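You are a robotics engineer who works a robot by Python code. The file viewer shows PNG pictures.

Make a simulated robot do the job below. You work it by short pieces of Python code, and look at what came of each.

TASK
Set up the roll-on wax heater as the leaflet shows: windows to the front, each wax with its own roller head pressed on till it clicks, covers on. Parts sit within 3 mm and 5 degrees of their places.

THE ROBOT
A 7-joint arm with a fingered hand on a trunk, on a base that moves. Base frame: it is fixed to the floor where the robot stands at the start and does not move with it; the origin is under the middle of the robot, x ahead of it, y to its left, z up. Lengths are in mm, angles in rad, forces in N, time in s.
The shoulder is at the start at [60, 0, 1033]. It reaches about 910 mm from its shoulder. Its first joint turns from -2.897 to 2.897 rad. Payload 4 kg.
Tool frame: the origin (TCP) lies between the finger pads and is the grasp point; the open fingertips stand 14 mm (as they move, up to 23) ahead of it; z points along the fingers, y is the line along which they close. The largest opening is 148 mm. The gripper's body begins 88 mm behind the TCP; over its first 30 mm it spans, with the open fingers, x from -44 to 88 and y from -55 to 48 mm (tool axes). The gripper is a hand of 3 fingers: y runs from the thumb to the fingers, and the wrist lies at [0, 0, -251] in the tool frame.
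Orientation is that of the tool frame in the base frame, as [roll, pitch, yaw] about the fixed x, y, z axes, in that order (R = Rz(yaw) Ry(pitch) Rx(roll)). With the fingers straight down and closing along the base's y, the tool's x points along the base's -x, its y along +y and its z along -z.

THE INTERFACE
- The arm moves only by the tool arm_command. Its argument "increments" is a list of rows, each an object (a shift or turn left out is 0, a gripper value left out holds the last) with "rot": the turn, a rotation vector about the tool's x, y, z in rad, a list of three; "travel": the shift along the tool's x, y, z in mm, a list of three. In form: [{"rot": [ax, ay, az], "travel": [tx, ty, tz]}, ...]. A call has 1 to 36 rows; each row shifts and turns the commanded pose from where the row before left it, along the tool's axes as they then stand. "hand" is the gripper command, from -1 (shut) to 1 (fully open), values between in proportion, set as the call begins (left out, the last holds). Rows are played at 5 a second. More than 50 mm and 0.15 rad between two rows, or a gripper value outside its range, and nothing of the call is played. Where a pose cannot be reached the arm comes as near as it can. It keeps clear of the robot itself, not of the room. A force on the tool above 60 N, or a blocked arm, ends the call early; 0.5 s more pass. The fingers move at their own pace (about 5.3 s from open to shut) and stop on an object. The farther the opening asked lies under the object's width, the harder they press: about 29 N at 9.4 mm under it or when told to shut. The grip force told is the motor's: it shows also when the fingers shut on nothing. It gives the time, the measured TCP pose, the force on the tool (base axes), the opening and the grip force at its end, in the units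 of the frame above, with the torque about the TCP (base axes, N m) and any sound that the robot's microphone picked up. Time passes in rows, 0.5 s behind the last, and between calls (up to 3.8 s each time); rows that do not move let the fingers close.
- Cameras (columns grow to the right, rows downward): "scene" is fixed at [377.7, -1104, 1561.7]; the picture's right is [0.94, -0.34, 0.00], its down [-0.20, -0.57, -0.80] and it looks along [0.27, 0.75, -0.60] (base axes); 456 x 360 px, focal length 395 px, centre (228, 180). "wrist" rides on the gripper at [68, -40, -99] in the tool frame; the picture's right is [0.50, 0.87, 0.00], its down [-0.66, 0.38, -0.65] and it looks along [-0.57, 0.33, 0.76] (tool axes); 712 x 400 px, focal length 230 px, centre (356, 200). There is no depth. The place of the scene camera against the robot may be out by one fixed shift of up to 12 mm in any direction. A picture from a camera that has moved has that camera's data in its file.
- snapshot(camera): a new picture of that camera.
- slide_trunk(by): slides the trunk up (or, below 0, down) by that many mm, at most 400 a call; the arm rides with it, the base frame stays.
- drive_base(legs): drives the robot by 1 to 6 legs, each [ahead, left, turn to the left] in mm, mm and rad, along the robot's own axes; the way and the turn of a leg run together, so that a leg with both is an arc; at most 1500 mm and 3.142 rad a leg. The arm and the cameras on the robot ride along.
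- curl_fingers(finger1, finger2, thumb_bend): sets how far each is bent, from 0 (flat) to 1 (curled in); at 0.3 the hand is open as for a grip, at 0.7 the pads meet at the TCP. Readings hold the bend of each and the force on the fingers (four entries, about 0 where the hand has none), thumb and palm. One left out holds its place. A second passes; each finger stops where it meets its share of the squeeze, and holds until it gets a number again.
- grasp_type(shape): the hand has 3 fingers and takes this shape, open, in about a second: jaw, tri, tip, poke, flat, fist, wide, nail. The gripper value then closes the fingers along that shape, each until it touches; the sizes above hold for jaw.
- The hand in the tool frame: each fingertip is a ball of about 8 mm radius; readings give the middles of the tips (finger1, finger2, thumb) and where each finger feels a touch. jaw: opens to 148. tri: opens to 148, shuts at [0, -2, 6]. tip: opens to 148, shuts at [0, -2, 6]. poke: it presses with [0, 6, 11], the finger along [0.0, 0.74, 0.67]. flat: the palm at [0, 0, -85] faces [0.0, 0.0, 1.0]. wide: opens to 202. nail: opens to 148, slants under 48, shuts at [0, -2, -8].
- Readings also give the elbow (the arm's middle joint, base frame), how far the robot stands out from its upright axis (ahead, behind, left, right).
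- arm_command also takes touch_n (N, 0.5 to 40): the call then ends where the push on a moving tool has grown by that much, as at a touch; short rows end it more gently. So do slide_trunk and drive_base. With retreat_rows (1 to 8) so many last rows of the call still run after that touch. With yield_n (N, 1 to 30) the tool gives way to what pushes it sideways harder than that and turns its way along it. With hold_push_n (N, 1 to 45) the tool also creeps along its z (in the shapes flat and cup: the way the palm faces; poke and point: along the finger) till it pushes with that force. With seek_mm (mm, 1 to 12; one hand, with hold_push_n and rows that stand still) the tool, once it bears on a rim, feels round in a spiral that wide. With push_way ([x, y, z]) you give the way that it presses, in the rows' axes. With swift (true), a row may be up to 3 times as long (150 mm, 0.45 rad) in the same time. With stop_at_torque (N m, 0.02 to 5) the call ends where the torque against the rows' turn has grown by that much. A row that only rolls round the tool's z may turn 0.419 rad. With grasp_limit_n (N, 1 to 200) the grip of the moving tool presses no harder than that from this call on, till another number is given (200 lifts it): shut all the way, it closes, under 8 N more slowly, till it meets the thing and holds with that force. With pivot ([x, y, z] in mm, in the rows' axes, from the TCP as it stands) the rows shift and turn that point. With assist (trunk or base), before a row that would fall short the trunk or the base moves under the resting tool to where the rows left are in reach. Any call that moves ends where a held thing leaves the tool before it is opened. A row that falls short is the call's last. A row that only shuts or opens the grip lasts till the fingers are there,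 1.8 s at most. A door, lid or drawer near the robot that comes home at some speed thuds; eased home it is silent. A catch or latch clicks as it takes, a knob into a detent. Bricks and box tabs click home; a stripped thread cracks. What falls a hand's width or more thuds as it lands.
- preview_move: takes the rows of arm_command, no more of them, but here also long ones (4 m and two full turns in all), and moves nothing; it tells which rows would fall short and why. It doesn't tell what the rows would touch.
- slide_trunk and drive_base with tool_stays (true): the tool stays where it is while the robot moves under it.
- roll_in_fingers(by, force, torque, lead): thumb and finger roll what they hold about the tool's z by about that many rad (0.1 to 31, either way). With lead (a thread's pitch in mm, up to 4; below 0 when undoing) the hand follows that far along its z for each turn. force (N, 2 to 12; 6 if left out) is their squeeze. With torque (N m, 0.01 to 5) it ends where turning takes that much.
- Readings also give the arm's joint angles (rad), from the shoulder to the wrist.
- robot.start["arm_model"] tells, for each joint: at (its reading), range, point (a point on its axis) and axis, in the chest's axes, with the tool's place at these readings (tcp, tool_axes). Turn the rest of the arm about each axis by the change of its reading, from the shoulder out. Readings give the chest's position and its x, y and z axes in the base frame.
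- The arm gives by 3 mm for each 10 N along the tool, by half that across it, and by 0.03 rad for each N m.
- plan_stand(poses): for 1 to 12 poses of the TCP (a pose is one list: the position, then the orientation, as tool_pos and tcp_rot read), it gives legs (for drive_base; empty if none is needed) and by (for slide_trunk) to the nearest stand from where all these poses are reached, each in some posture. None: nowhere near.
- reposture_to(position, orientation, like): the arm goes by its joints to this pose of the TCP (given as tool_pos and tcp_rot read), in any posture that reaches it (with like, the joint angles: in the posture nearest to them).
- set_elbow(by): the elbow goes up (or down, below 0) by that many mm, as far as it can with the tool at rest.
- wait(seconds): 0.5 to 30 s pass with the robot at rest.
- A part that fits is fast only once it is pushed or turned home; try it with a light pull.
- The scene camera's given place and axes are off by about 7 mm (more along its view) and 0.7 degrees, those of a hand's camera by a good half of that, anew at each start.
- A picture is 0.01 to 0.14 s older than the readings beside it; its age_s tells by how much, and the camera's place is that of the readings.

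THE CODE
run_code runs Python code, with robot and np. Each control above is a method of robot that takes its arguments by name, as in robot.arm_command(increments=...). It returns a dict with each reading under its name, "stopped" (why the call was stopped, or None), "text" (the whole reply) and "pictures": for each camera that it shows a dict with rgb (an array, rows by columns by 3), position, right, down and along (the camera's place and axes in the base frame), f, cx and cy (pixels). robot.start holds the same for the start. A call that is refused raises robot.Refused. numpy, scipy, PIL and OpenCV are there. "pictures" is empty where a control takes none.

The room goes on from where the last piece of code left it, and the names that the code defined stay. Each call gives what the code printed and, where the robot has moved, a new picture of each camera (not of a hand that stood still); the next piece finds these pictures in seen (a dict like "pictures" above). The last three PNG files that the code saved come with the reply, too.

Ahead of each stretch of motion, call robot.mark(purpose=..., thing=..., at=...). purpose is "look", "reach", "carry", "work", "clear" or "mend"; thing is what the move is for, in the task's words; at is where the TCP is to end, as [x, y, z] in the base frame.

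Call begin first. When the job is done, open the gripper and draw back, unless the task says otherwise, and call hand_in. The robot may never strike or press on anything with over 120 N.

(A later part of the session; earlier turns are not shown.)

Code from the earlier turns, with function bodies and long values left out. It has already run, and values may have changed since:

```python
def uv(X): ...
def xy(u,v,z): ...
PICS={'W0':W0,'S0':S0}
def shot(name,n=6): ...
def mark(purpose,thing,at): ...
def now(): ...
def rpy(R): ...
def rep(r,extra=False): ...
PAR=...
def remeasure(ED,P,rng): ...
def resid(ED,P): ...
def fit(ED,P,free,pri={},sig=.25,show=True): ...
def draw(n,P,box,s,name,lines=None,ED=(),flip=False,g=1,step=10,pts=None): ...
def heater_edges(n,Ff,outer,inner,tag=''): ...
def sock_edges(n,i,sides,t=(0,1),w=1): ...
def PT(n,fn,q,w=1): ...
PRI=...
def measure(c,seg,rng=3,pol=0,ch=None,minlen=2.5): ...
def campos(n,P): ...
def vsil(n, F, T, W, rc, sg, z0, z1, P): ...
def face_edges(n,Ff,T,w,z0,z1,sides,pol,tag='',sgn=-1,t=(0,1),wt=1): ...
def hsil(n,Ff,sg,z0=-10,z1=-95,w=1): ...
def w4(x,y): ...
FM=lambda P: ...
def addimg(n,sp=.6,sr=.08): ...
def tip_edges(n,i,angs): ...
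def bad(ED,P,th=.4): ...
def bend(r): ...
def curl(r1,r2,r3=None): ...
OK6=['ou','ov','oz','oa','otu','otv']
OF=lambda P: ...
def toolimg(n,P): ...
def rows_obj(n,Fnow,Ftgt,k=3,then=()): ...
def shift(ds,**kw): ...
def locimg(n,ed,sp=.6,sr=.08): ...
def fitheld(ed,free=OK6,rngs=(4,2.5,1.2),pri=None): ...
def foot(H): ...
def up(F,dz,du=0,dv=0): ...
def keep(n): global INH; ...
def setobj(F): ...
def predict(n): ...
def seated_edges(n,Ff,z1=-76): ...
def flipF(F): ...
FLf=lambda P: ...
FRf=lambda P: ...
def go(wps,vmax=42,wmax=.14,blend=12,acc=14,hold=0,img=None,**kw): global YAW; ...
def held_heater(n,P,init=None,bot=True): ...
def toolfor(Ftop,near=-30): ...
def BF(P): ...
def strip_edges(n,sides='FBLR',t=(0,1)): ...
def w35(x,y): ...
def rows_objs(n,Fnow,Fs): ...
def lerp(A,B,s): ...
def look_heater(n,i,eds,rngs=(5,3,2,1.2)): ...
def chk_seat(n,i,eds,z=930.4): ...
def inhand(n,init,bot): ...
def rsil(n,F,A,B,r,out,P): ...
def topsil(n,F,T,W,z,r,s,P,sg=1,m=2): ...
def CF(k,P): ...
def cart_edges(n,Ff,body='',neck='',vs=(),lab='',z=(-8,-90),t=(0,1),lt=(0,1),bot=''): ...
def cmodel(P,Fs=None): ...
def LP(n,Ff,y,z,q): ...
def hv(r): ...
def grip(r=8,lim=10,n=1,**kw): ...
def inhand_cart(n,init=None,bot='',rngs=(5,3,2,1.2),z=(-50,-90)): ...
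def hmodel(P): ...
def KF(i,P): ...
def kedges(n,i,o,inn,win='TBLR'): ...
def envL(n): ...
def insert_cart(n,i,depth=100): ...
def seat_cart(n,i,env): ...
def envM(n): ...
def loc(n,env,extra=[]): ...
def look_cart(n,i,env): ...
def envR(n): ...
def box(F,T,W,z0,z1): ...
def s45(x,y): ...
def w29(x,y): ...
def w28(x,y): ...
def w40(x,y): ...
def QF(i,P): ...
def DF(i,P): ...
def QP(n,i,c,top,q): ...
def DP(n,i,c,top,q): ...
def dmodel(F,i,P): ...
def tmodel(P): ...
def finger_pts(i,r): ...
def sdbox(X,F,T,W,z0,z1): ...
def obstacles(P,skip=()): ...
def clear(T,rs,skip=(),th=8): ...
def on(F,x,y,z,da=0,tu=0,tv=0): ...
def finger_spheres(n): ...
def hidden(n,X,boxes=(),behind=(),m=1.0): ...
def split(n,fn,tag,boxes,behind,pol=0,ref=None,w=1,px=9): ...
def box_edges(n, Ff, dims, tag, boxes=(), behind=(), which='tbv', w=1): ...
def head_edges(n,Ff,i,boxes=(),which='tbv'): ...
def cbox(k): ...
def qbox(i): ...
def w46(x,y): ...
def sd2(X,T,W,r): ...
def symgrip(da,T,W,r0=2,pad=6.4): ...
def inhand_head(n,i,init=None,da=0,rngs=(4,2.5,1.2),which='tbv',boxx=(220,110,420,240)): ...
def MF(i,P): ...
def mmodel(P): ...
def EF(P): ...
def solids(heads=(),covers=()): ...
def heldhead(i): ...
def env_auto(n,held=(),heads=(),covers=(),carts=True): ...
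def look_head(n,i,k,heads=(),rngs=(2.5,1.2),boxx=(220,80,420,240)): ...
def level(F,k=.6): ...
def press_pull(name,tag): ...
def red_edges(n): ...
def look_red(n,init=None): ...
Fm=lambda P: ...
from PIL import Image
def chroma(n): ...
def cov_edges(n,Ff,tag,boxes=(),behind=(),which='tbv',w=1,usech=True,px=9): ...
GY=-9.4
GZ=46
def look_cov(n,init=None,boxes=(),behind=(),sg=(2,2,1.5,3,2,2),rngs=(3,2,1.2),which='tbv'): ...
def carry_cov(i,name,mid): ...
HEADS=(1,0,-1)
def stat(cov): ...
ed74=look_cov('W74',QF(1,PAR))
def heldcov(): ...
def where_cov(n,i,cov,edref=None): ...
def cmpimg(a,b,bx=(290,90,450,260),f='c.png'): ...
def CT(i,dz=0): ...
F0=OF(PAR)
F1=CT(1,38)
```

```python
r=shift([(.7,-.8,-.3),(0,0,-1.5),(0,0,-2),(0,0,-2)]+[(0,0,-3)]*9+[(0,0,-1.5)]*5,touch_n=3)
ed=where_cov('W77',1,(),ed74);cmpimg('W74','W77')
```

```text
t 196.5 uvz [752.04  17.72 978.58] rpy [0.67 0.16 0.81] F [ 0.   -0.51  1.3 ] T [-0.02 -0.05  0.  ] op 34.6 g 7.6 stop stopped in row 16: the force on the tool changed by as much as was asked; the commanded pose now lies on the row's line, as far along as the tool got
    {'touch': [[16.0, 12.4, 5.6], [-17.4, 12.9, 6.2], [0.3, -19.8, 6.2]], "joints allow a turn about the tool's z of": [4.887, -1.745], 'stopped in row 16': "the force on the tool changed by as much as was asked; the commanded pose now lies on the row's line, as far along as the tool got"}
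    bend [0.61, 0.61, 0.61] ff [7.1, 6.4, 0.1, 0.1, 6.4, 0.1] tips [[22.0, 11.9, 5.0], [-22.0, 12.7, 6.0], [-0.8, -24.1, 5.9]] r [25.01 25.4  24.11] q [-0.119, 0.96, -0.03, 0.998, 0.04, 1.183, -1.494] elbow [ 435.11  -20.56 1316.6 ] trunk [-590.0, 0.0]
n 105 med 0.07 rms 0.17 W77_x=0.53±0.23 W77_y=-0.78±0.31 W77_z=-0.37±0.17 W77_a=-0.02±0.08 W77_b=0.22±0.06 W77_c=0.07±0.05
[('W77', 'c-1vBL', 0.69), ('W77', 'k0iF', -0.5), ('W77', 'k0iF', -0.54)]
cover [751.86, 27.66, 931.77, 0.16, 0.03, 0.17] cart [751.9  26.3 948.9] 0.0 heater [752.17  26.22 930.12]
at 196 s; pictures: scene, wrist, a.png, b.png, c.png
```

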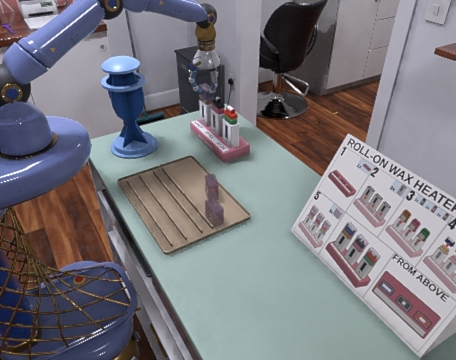

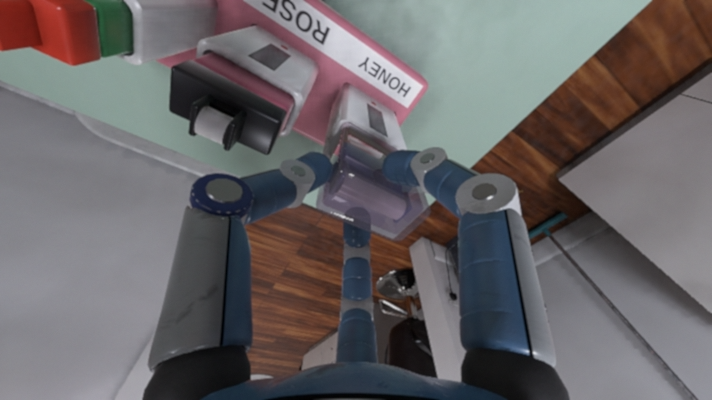

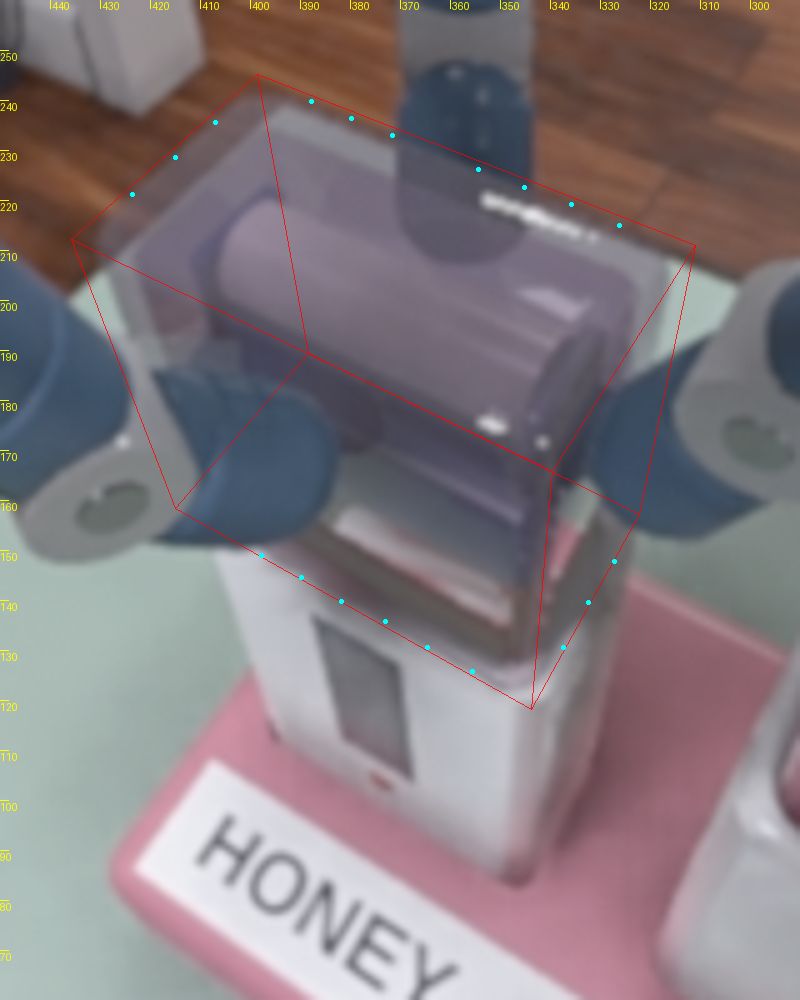

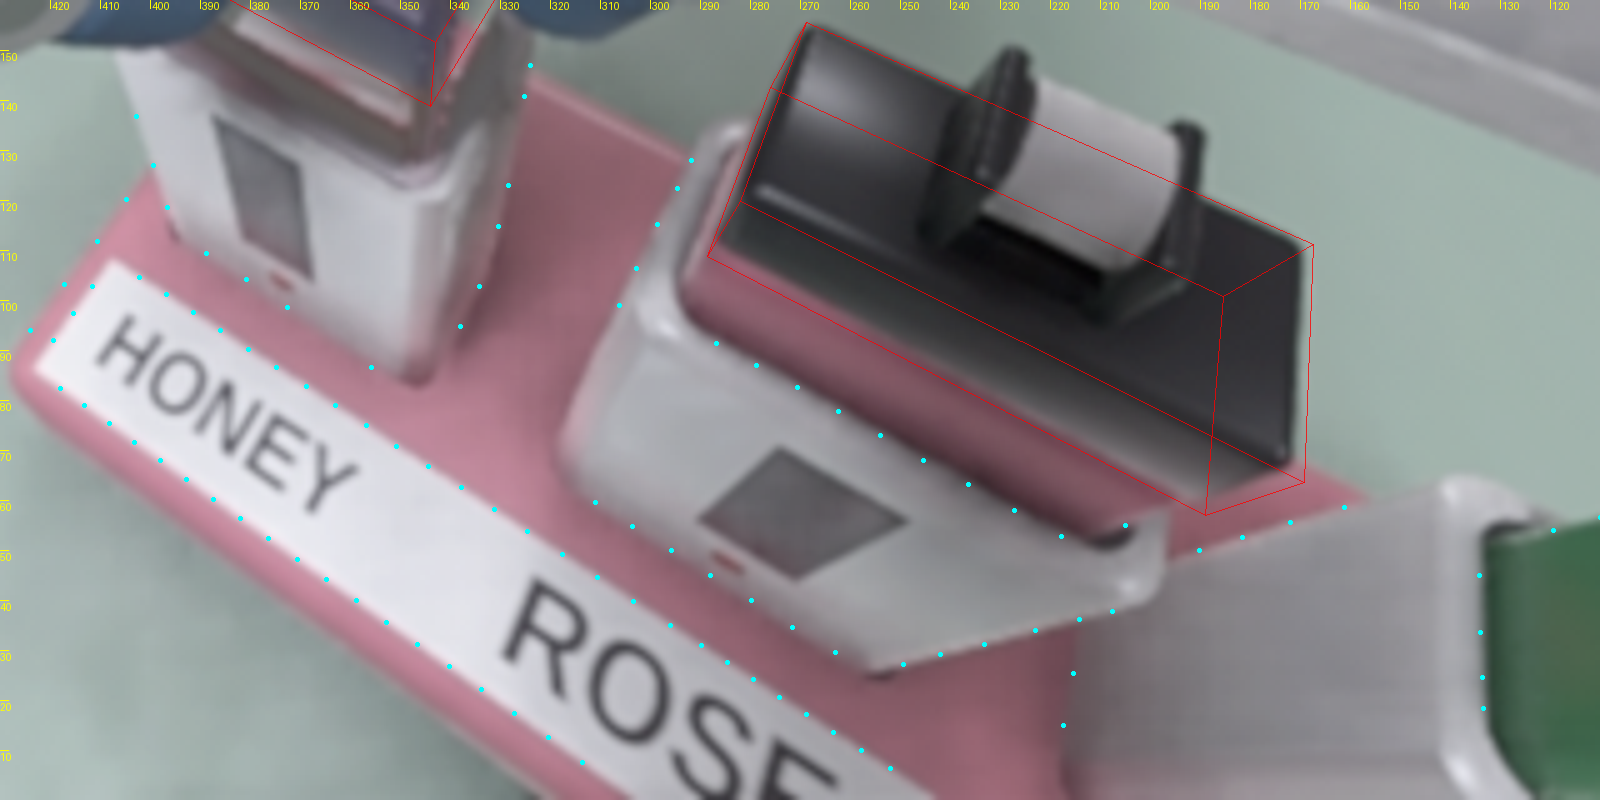

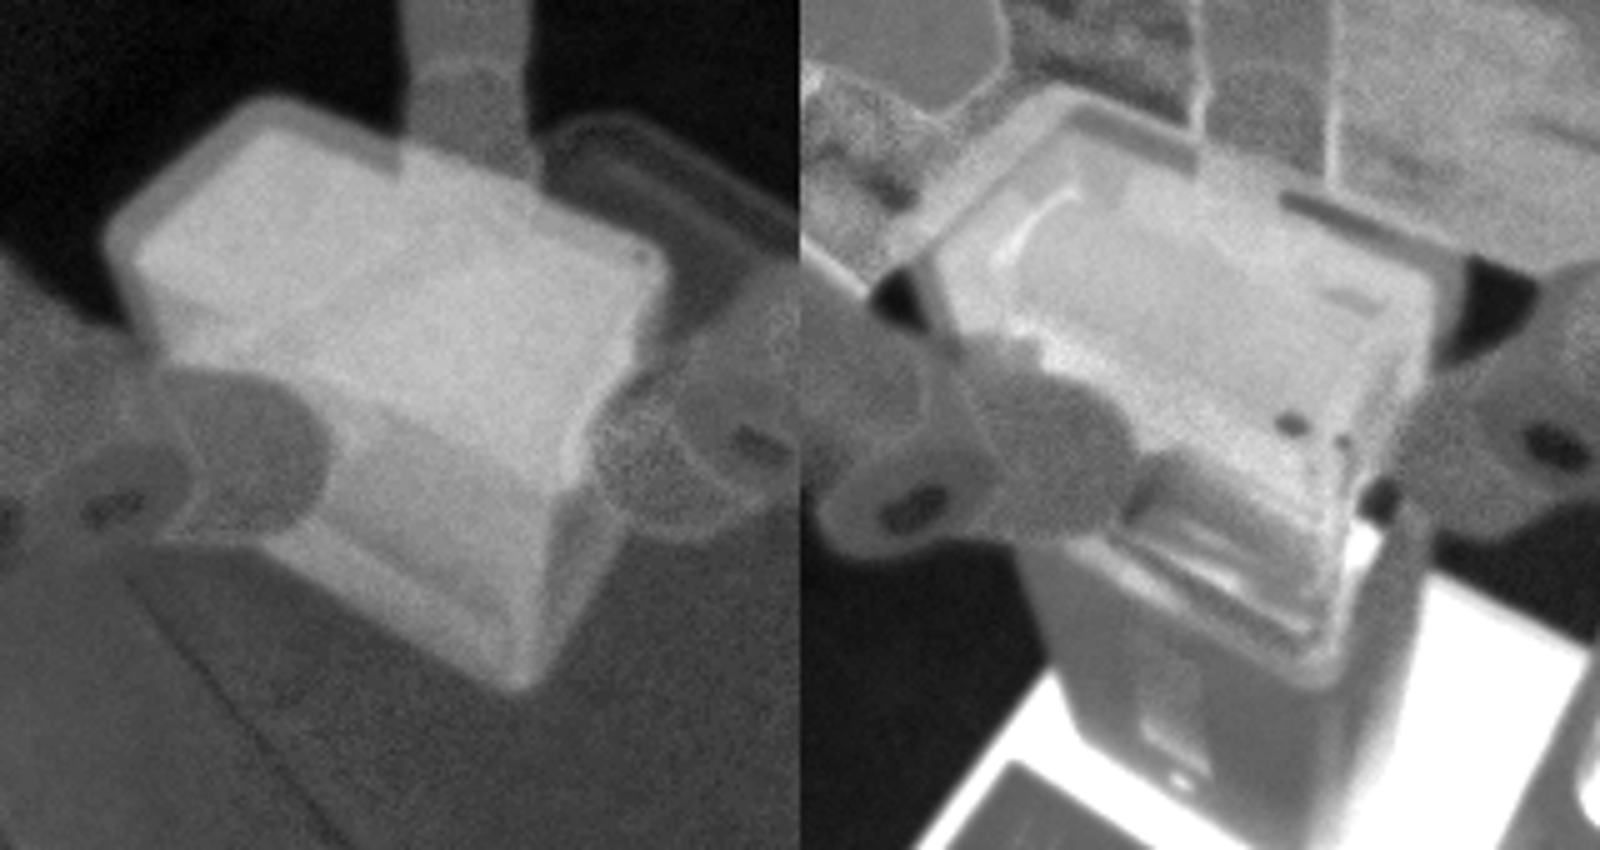

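```python
p,R=now();mark('work','first cover',xy(p[0],p[1]-1,p[2]-1))
r=shift([(.1,-.9,0)]+[(0,0,-1.1)]*4,touch_n=7)
ed=where_cov('W78',1,(),ed74);cmpimg('W77','W78')
```

```text
t 197.8 uvz [750.73  15.78 977.83] rpy [0.78 0.03 0.91] F [-0.98  1.22  8.  ] T [ 0.04 -0.02  0.08] op 34.5 g 7.9 stop None
    {'touch': [[17.4, 13.3, 5.5], [-16.1, 12.8, 5.6], [0.0, -18.1, 6.3]], "joints allow a turn about the tool's z of": [4.887, -1.745]}
    bend [0.61, 0.61, 0.61] ff [8.3, 7.0, 0.0, 0.0, 6.0, 0.1] tips [[22.1, 13.6, 5.8], [-22.0, 12.7, 6.0], [-0.8, -24.1, 5.9]] r [25.95 25.4  24.11] q [-0.117, 0.96, -0.028, 1.004, 0.04, 1.178, -1.497] elbow [ 440.64  -15.85 1316.4 ] trunk [-590.0, 0.0]
n 111 med 0.06 rms 0.24 W78_x=1.28±0.24 W78_y=0.08±0.31 W78_z=-0.17±0.18 W78_a=-0.00±0.08 W78_b=0.18±0.06 W78_c=0.04±0.05
[('W78', 'etB', -0.53), ('W78', 'etB', -0.54), ('W78', 'etB', -0.52), ('W78', 'c-1vBL', 0.7), ('W78', 'k1vBR', -0.55), ('W78', 'k0iF', -0.51), ('W78', 'k0iF', -0.61)]
cover [751.52, 26.67, 931.29, 0.22, 0.16, -0.0] cart [751.9  26.3 948.9] 0.0 heater [752.17  26.22 930.12]
at 198 s; pictures: scene, wrist, a.png, b.png, c.png
```

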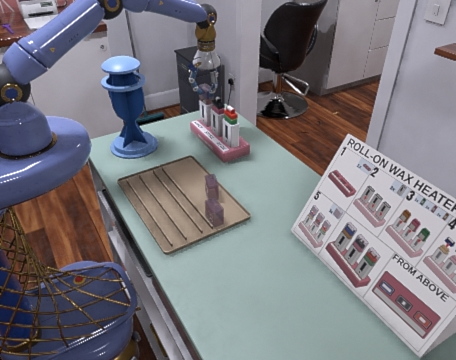

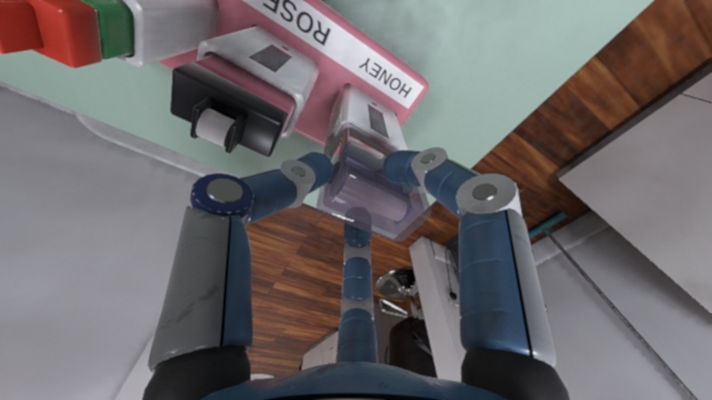

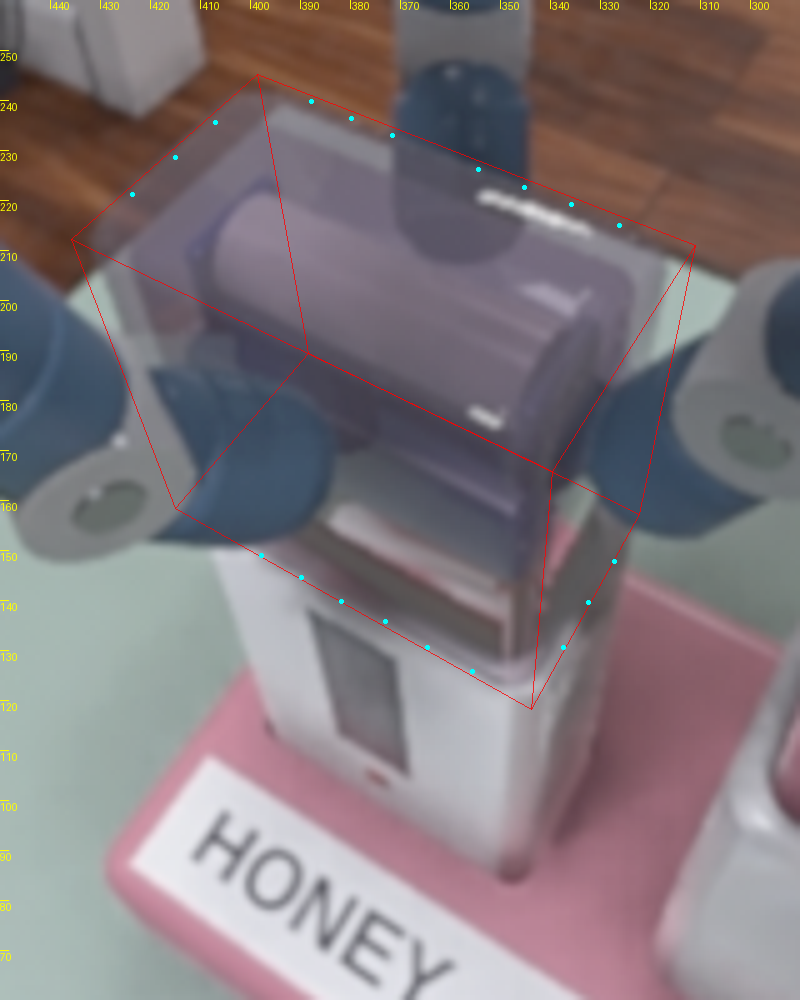

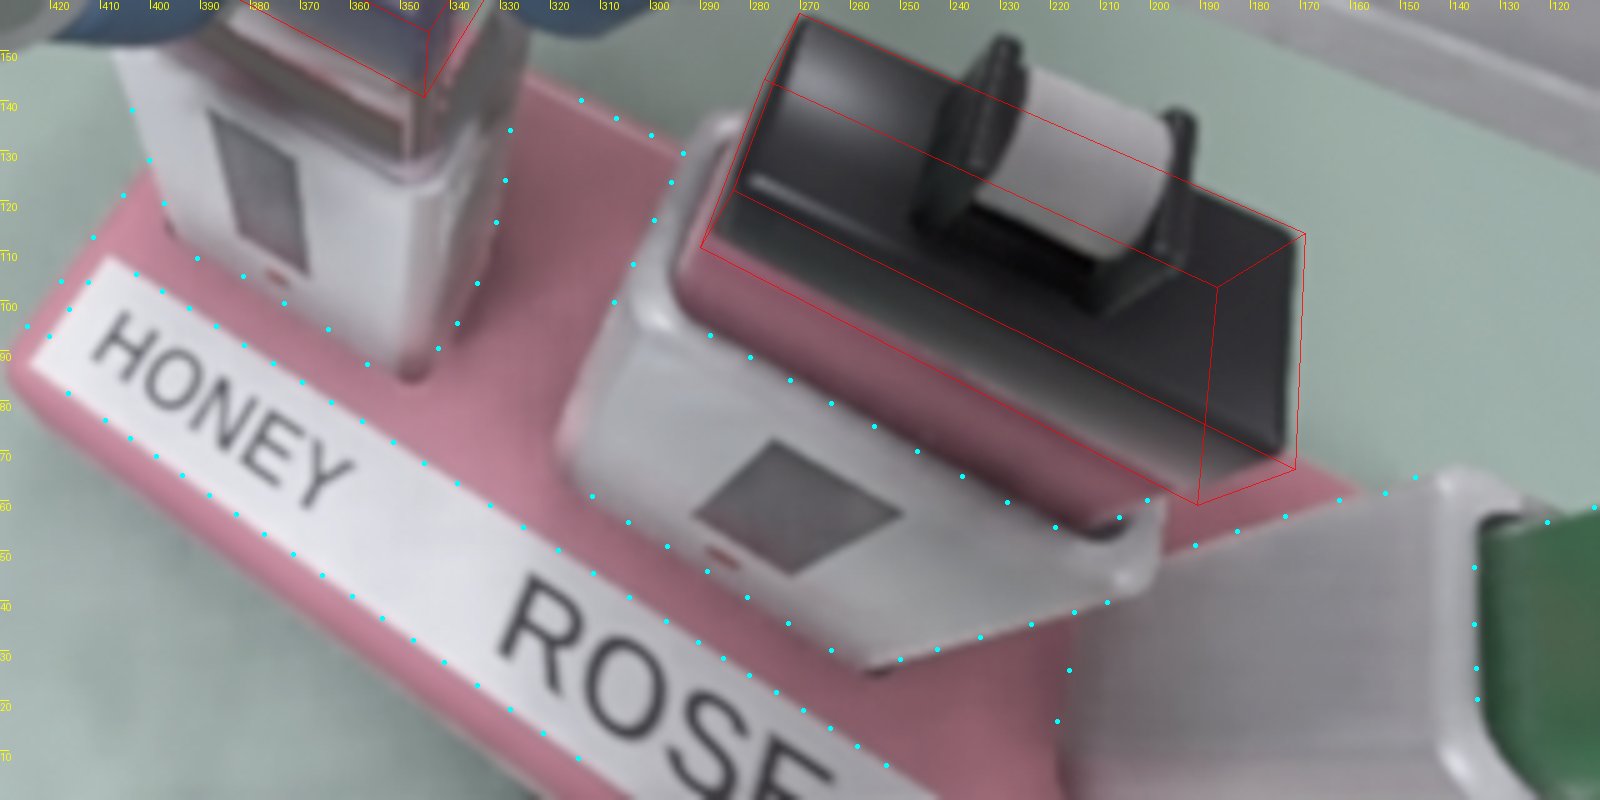

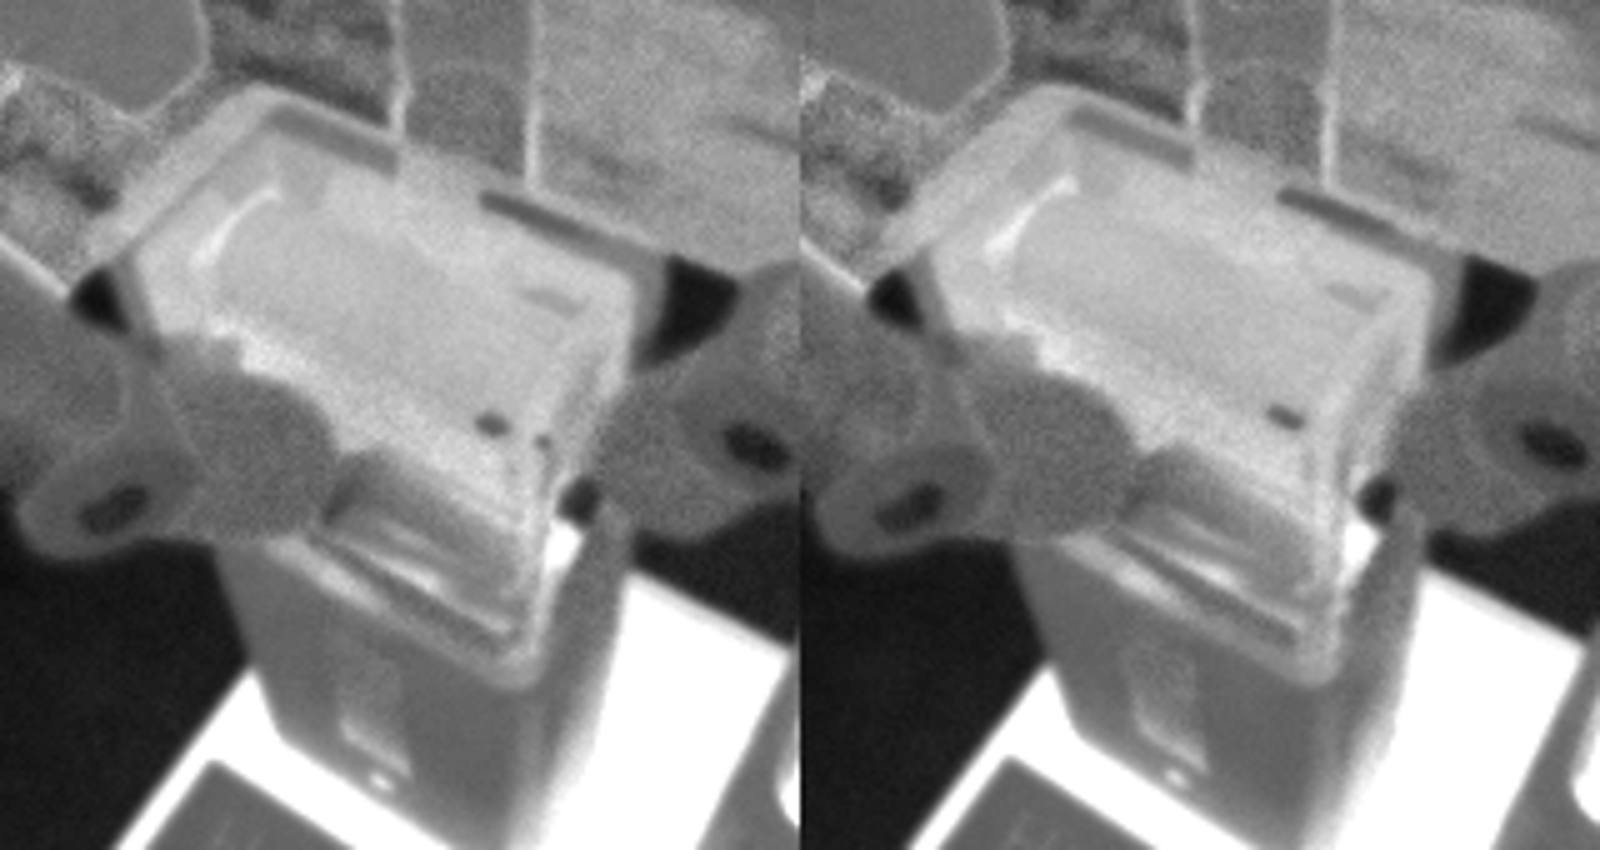

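```python
def release_cov(name):
    p,R=now();mark('clear',name,xy(p[0],p[1],1025))
    r=shift([(0,0,2),(0,0,0),(0,0,0)],hand=hv(34),grasp_limit_n=8)
    T=np.array(r['fingertips']);assert np.hypot(T[:,0],T[:,1]).min()>30 and max(r['finger forces'])<.8
def to_cover(j,name,mid,n):
    T=on(QF(j,PAR),0,GY,GZ);H=on(QF(j,PAR),0,GY,80);print(T,clear(T,(34,34,34),['d1','d2','d3','r1','r2','r3']+[f'q{k}' for k in range(1,j)],15))
    mark('reach',name,xy(*T[:3]));p,R=now();e=rpy(R)
    r=go([(p[0],p[1],1030,e[2],0,0),mid,(H[0]+8,H[1]+10,H[2]+50,H[3]),H],blend=10)
    shot(n);addimg(n,1,.12)
    ed=cov_edges(n,lambda P:QF(j,P),'q');ks=[f'q{j}{k}' for k in 'uva']
    for rng in(3,2,1.2): remeasure(ed,PAR,rng);fit(ed,PAR,ks+[n+'_z'],PRI,sig=max(.25,rng/5),show=rng<2)
    bad(ed,PAR,.5);draw(n,PAR,(300,85,440,225),6,'a.png',box(*qbox(j)),ed,flip=True,g=.7)
release_cov('first cover');shot('W79')
to_cover(2,'second cover',(670,-70,1035,-4),'W80')
```

```text
t 198.9 uvz [751.23  15.78 975.01] rpy [0.66 0.06 0.92] F [ 0.1  -0.02  0.6 ] T [-0.02  0.    0.02] op 49.8 g 0.0 stop None
    {'mean force': [-0.18, -0.32, 0.72], "joints allow a turn about the tool's z of": [4.887, -1.745]}
    bend [0.56, 0.56, 0.57] ff [0.0, 0.0, 0.0, 0.0, 0.0, 0.0] tips [[28.6, 17.0, 6.2], [-29.2, 17.2, 5.9], [0.0, -33.5, 5.6]] r [33.27 33.89 33.5 ] q [-0.115, 0.965, -0.028, 0.995, 0.038, 1.183, -1.497] elbow [ 440.19  -15.04 1312.3 ] trunk [-590.0, 0.0]
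[579.8537761758868, -321.218446167911, 851.0926978509542, -16.4963930302416, 0, 0] {'f0-q2': 4.9, 'f1-q2': 4.9, 'f2-q2': 5.9}
t 202.3 uvz [ 579.89 -322.2   883.95] rpy [  0.06   0.12 -16.35] F [ 0.98  0.31 -0.3 ] T [-0.01  0.   -0.02] op 51.7 g 0.0 stop None
    {"joints allow a turn about the tool's z of": [5.585, -1.92]}
    bend [0.56, 0.56, 0.56] ff [0.1, 0.1, 0.1, 0.0, 0.0, 0.0] tips [[29.8, 16.8, 5.9], [-29.2, 17.2, 5.9], [0.1, -34.2, 6.2]] r [34.21 33.89 34.2 ] q [0.482, 0.826, -0.11, 1.606, 0.122, 0.719, -1.929] elbow [ 386.83 -178.97 1356.2 ] trunk [-590.0, 0.0]
n 23 med 0.09 rms 0.31 q2u=583.84±0.14 q2v=-313.94±0.07 q2a=-16.86±0.25 W80_z=0.14±0.22
[('W80', 'qbF', -0.62), ('W80', 'qtB', 0.76), ('W80', 'qtL', -0.57), ('W80', 'qvBR', -0.68)]
at 202 s; pictures: scene, wrist, a.png
```

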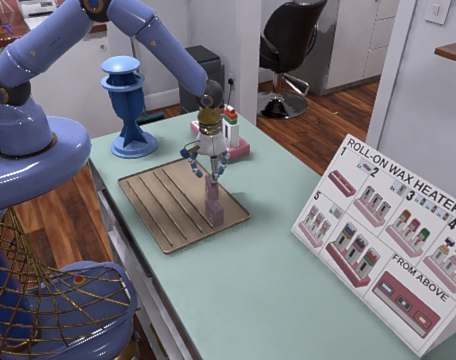

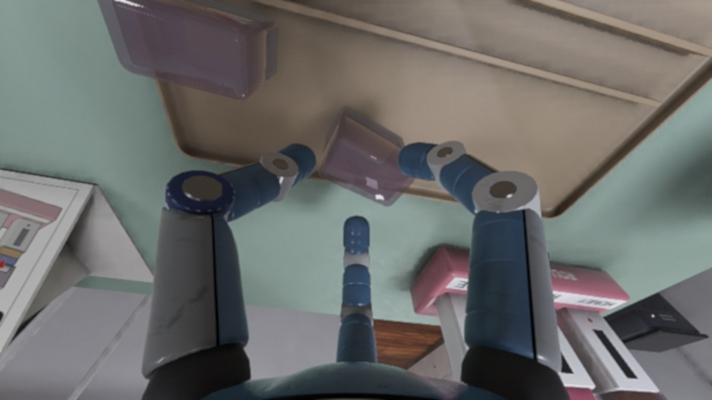

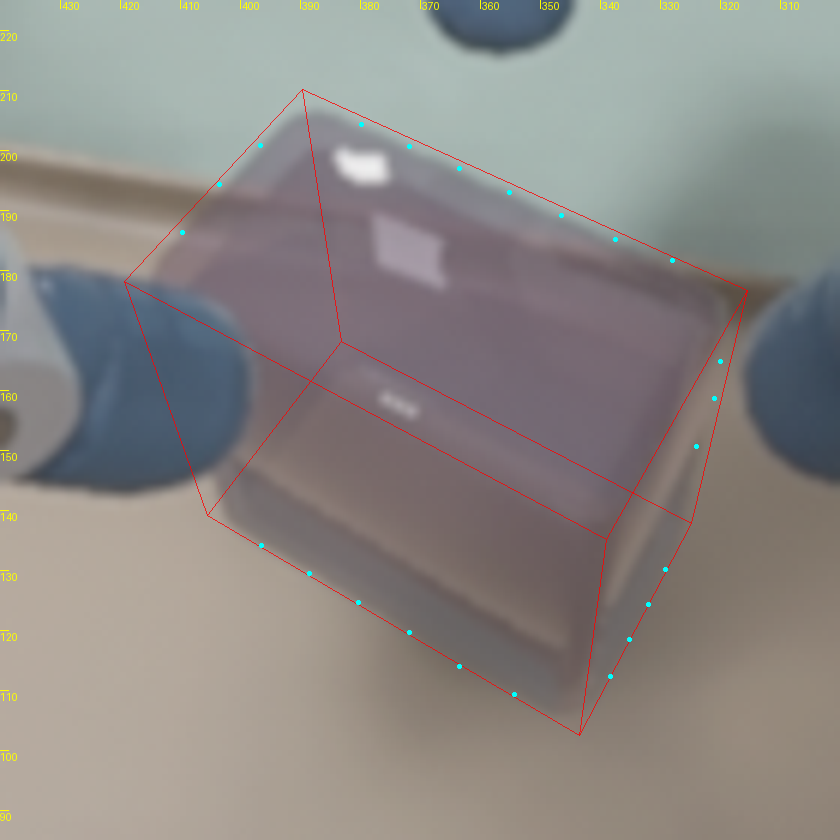

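```python
GY=-10
def take_cover(j,name,n0,n1,n2):
    T=on(QF(j,PAR),0,GY,GZ);mark('reach',name,xy(*T[:3]))
    r=go([T],vmax=14,acc=6,img=n0)
    shot(n1);addimg(n1,1,.12)
    ed=cov_edges(n1,lambda P:QF(j,P),'q');loc(n1,lambda n:ed)
    p,R=toolimg(n1,PAR);F=QF(j,PAR);d=(p-F[0])@F[1];print(d,rpy(R))
    assert abs(d[0])<2.5 and abs(d[1]-GY)<3
    r=grip(8,8)
    if r['grip_force']<4: r=grip(8,8)
    return look_cov(n2,QF(j,PAR))
ed82=take_cover(2,'second cover','W80','W81','W82')
```

```text
t 203.6 uvz [ 579.64 -321.98  852.32] rpy [  0.09   0.23 -17.04] F [-0.25 -0.76 -0.2 ] T [-0.01  0.    0.01] op 51.7 g 0.1 stop None
    {"joints allow a turn about the tool's z of": [5.585, -1.92]}
    bend [0.56, 0.56, 0.56] ff [0.0, 0.1, 0.0, 0.1, 0.1, 0.1] tips [[29.8, 16.8, 5.9], [-29.2, 17.2, 5.9], [0.1, -34.2, 6.2]] r [34.21 33.89 34.2 ] q [0.487, 0.894, -0.101, 1.592, 0.126, 0.665, -1.92] elbow [ 394.78 -189.22 1337.4 ] trunk [-590.0, 0.0]
n 21 med 0.08 rms 0.26 W81_x=1.44±0.28 W81_y=-0.03±0.29 W81_z=0.12±0.18 W81_a=0.02±0.10 W81_b=-0.06±0.11 W81_c=0.03±0.10
[('W81', 'qbF', -0.6), ('W81', 'qvBR', -0.77)]
[-0.23 -8.43 47.44] [  0.11   0.17 -17.01]
t 204.8 uvz [ 579.57 -322.    852.34] rpy [  0.07   0.21 -17.04] F [ 0.08 -0.12 -0.5 ] T [0.01 0.01 0.  ] op 36.3 g 7.8 stop None
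    {'mean force': [0.03, -0.08, 0.19], 'touch': [[15.6, 11.9, 5.5], [-17.1, 12.9, 5.3], [-0.7, -19.4, 5.3]], "joints allow a turn about the tool's z of": [5.585, -1.92]}
    bend [0.61, 0.6, 0.6] ff [5.4, 5.4, 0.0, 0.2, 5.7, 0.0] tips [[22.6, 11.3, 5.4], [-23.7, 12.9, 6.0], [0.2, -24.7, 5.0]] r [25.27 26.98 24.7 ] q [0.487, 0.894, -0.101, 1.592, 0.126, 0.665, -1.92] elbow [ 394.78 -189.22 1337.4 ] trunk [-590.0, 0.0]
n 16 med 0.1 rms 0.34 ou=582.57±0.17 ov=-312.67±0.16 oz=805.23±0.35 oa=-17.62±0.52 otu=-0.52±0.53 otv=0.88±0.48
[('W82', 'qbF', 0.62), ('W82', 'qtB', 1.04), ('W82', 'qtB', -0.57)]
inhand [ -0.59 -10.42  46.98   0.58   0.76  -0.46]
at 205 s; pictures: scene, wrist, a.png
```

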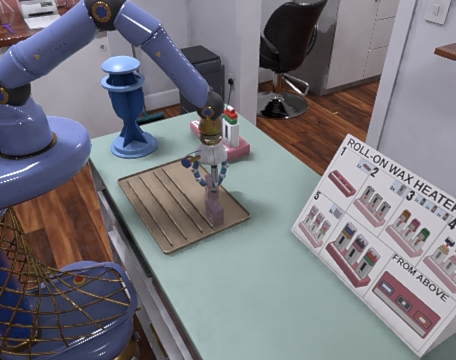

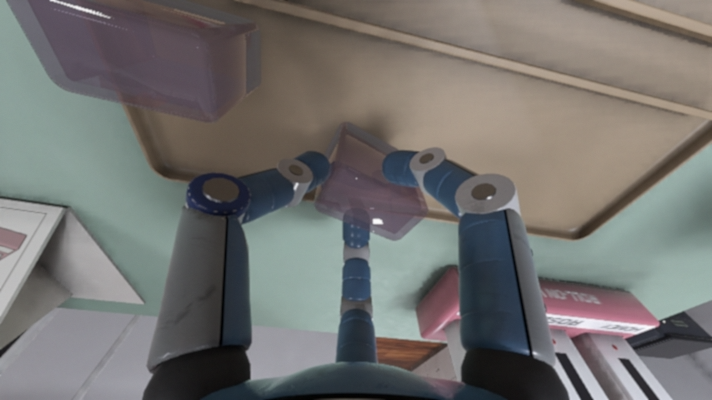

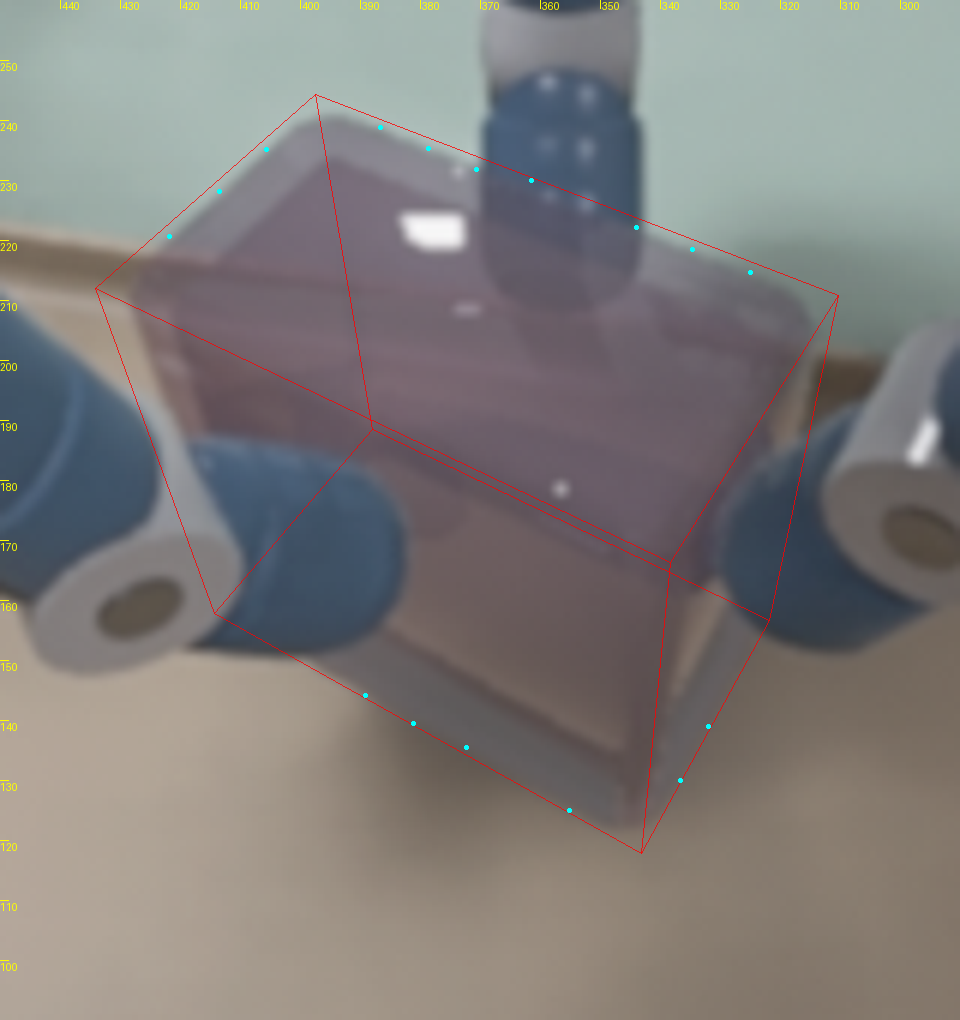

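```python
ed82=look_cov('W82',QF(2,PAR),sg=(2,2,1,1,.3,.3))
r=carry_cov(0,'second cover',(662,-185,1056,-7))
ed=where_cov('W83',0,(1,),ed82);cmpimg('W82','W83')
```

```text
n 16 med 0.11 rms 0.35 ou=582.55±0.16 ov=-312.62±0.12 oz=805.61±0.22 oa=-17.09±0.32 otu=0.01±0.24 otv=0.21±0.24
[('W82', 'qbF', -0.44), ('W82', 'qbF', 0.5), ('W82', 'qtB', 1.04), ('W82', 'qtB', -0.6)]
inhand [-0.26 -9.89 46.72  0.05  0.06  0.02]
[ 751.75  -68.28 1034.83    1.22    0.06    0.02]
t 208.1 uvz [ 750.88  -68.74 1037.84] rpy [-0.02 -0.13  1.05] F [-0.24  0.35  0.  ] T [ 0.02 -0.01 -0.01] op 36.1 g 8.2 stop None
    {'touch': [[15.3, 11.8, 6.0], [-16.8, 13.0, 6.1], [-0.5, -19.1, 4.8]], "joints allow a turn about the tool's z of": [5.061, -1.571]}
    bend [0.61, 0.6, 0.6] ff [5.9, 6.2, 0.0, 0.1, 6.4, 0.0] tips [[20.8, 11.6, 5.9], [-23.7, 12.9, 6.0], [0.2, -24.7, 5.0]] r [23.82 26.98 24.7 ] q [0.021, 0.887, -0.021, 0.956, 0.016, 1.297, -1.625] elbow [ 427.64  -58.94 1336.9 ] trunk [-590.0, 0.0]
n 105 med 0.06 rms 0.14 W83_x=1.49±0.35 W83_y=0.35±0.42 W83_z=0.43±0.42 W83_a=-0.16±0.09 W83_b=0.24±0.07 W83_c=0.18±0.05
[]
cover [751.81, -58.76, 991.11, 1.18, -0.25, 0.09] cart [752.  -58.  948.9] 0.8 heater [751.81 -58.39 930.12]
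at 208 s; pictures: scene, wrist, a.png, b.png, c.png
```

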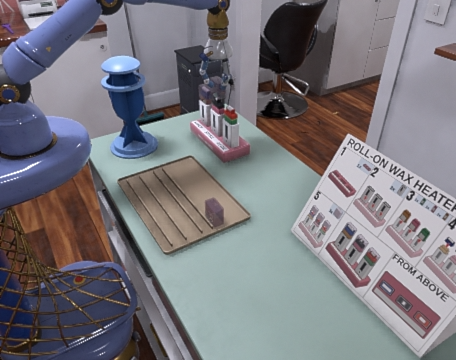

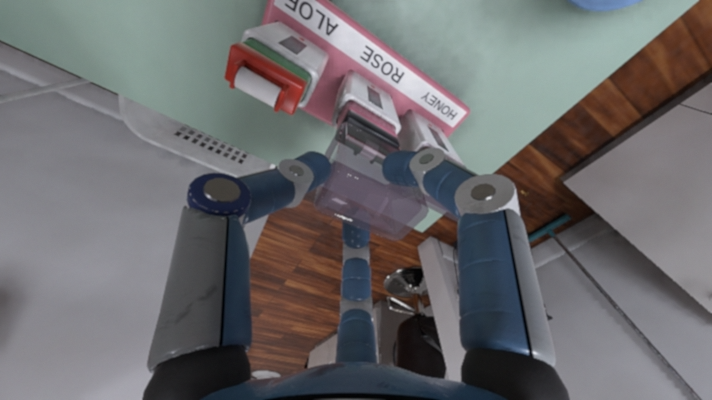

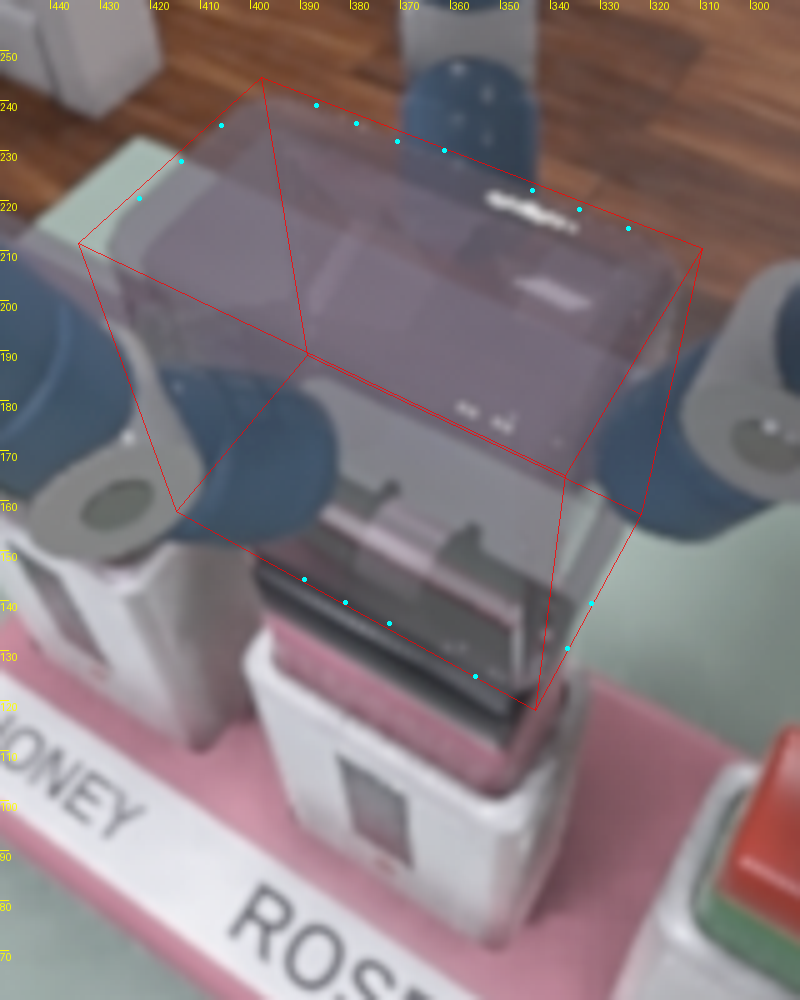

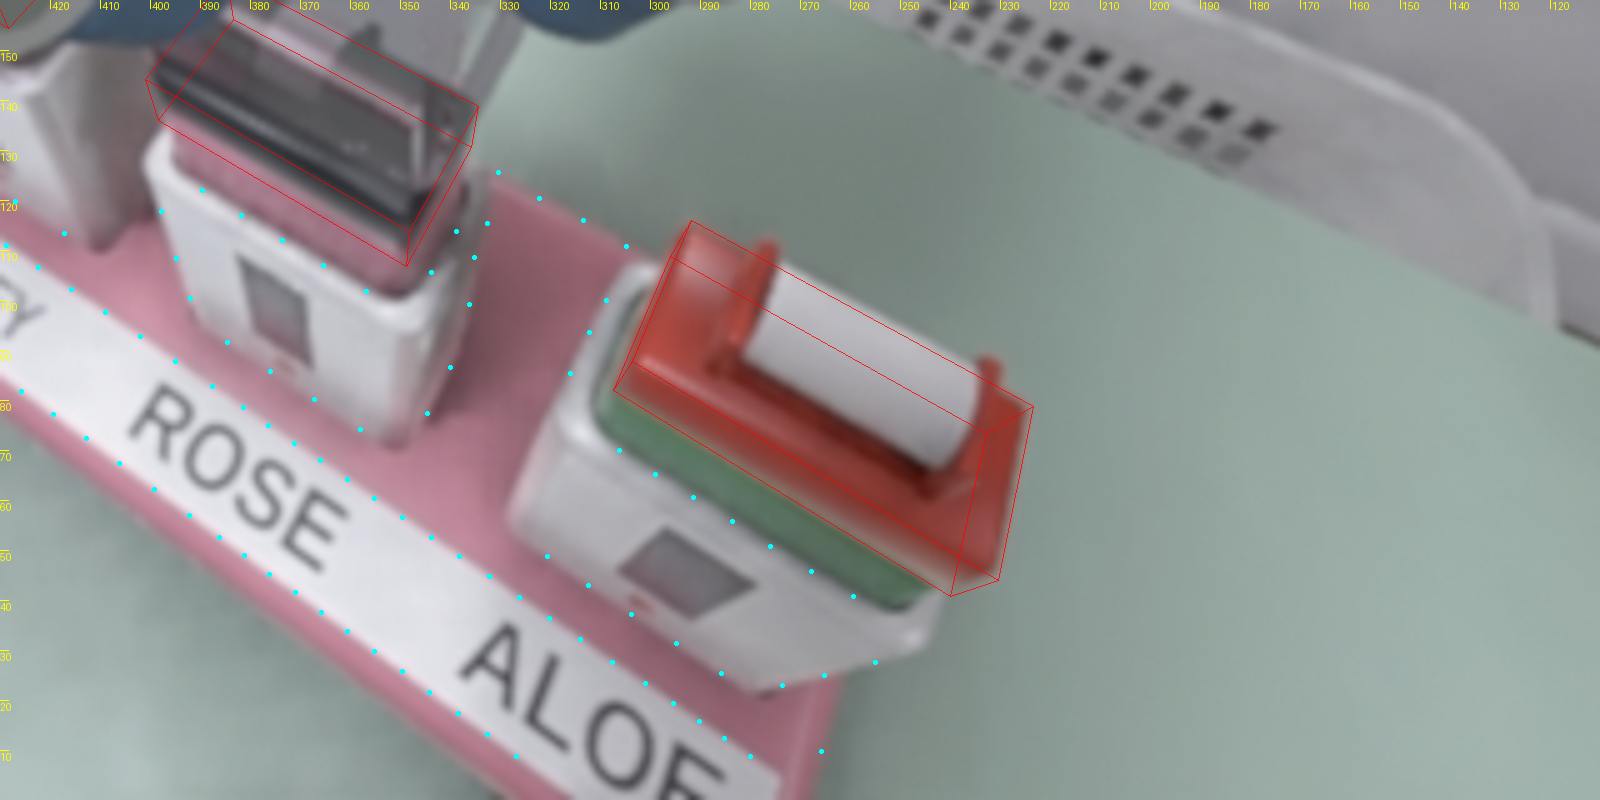

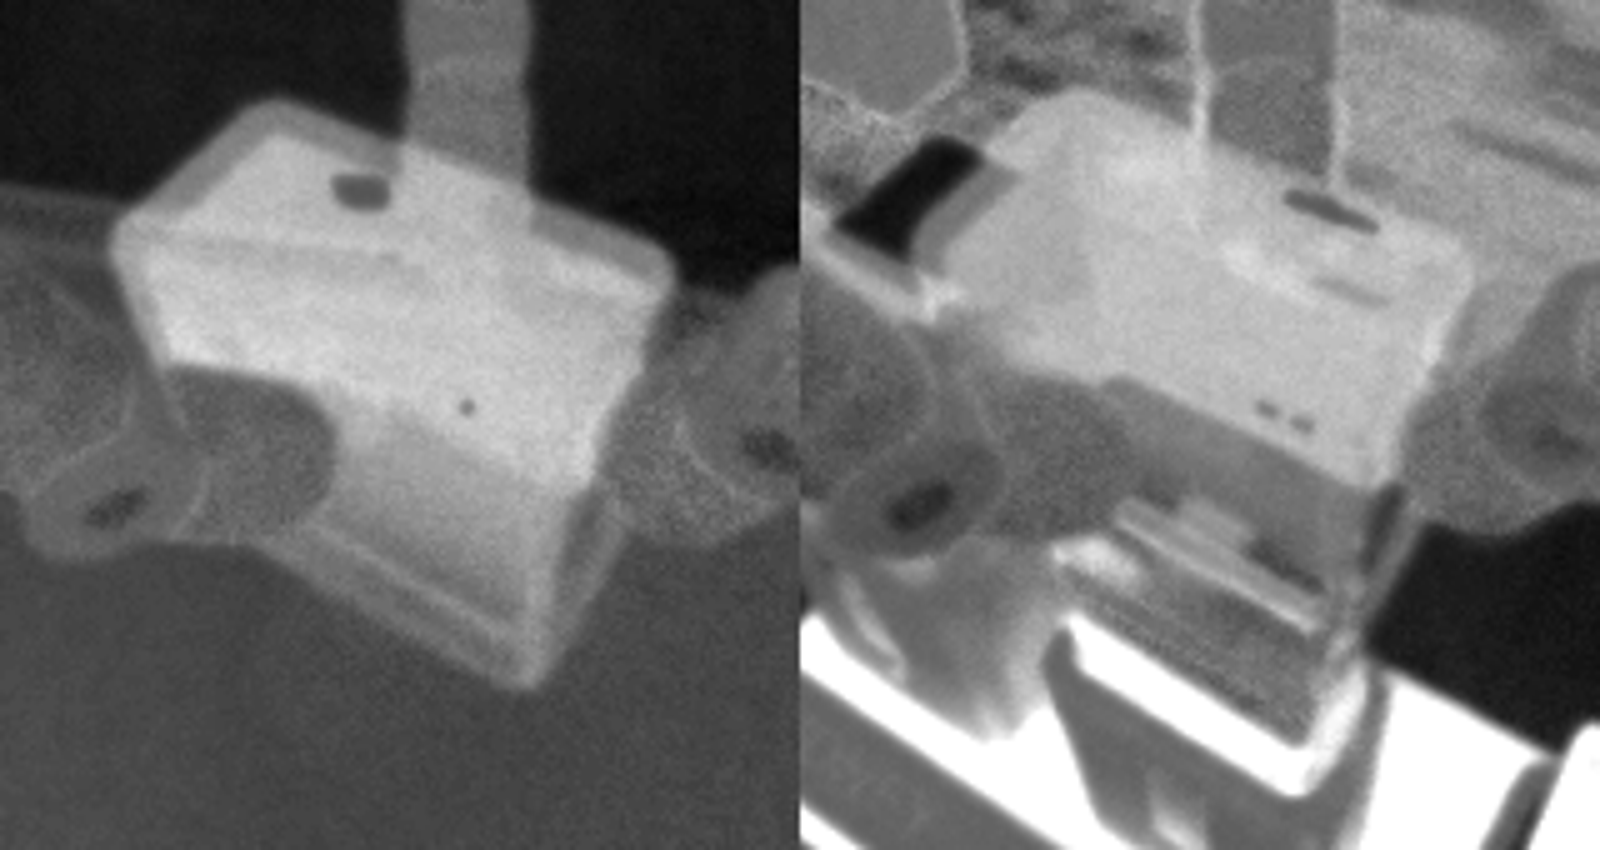

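```python
r=shift([(.1,.1,-3)]+[(0,0,-5)]*4+[(0,0,-2.5)]*3+[(0,0,-3.5)]*7+[(0,0,-1.5)]*6,touch_n=3.5)
ed=where_cov('W84',0,(1,),ed82);cmpimg('W82','W84')
```

```text
t 212.4 uvz [751.87 -67.71 978.19] rpy [-0.11 -0.23  1.08] F [-0.57 -0.29  0.7 ] T [0.03 0.01 0.  ] op 35.9 g 7.8 stop stopped in row 19: the force on the tool changed by as much as was asked; the commanded pose now lies on the row's line, as far along as the tool got
    {'touch': [[16.6, 12.5, 6.3], [-17.0, 13.5, 6.2], [0.0, -19.6, 4.6]], "joints allow a turn about the tool's z of": [5.061, -1.571], 'stopped in row 19': "the force on the tool changed by as much as was asked; the commanded pose now lies on the row's line, as far along as the tool got"}
    bend [0.61, 0.6, 0.6] ff [6.6, 6.7, 0.1, 0.0, 6.3, 0.0] tips [[22.5, 12.2, 5.9], [-23.7, 12.9, 6.0], [0.2, -24.7, 5.0]] r [25.59 26.98 24.7 ] q [0.023, 0.942, -0.012, 1.03, 0.01, 1.166, -1.621] elbow [ 438.49  -62.33 1321.4 ] trunk [-589.0, 1.0]
n 123 med 0.06 rms 0.14 W84_x=1.31±0.25 W84_y=-0.06±0.30 W84_z=1.47±0.27 W84_a=-0.09±0.08 W84_b=0.30±0.06 W84_c=0.13±0.04
[]
cover [752.58, -58.11, 932.47, 1.16, -0.27, 0.06] cart [752.  -58.  948.9] 0.8 heater [751.81 -58.39 930.12]
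at 212 s; pictures: scene, wrist, a.png, b.png, c.png
```

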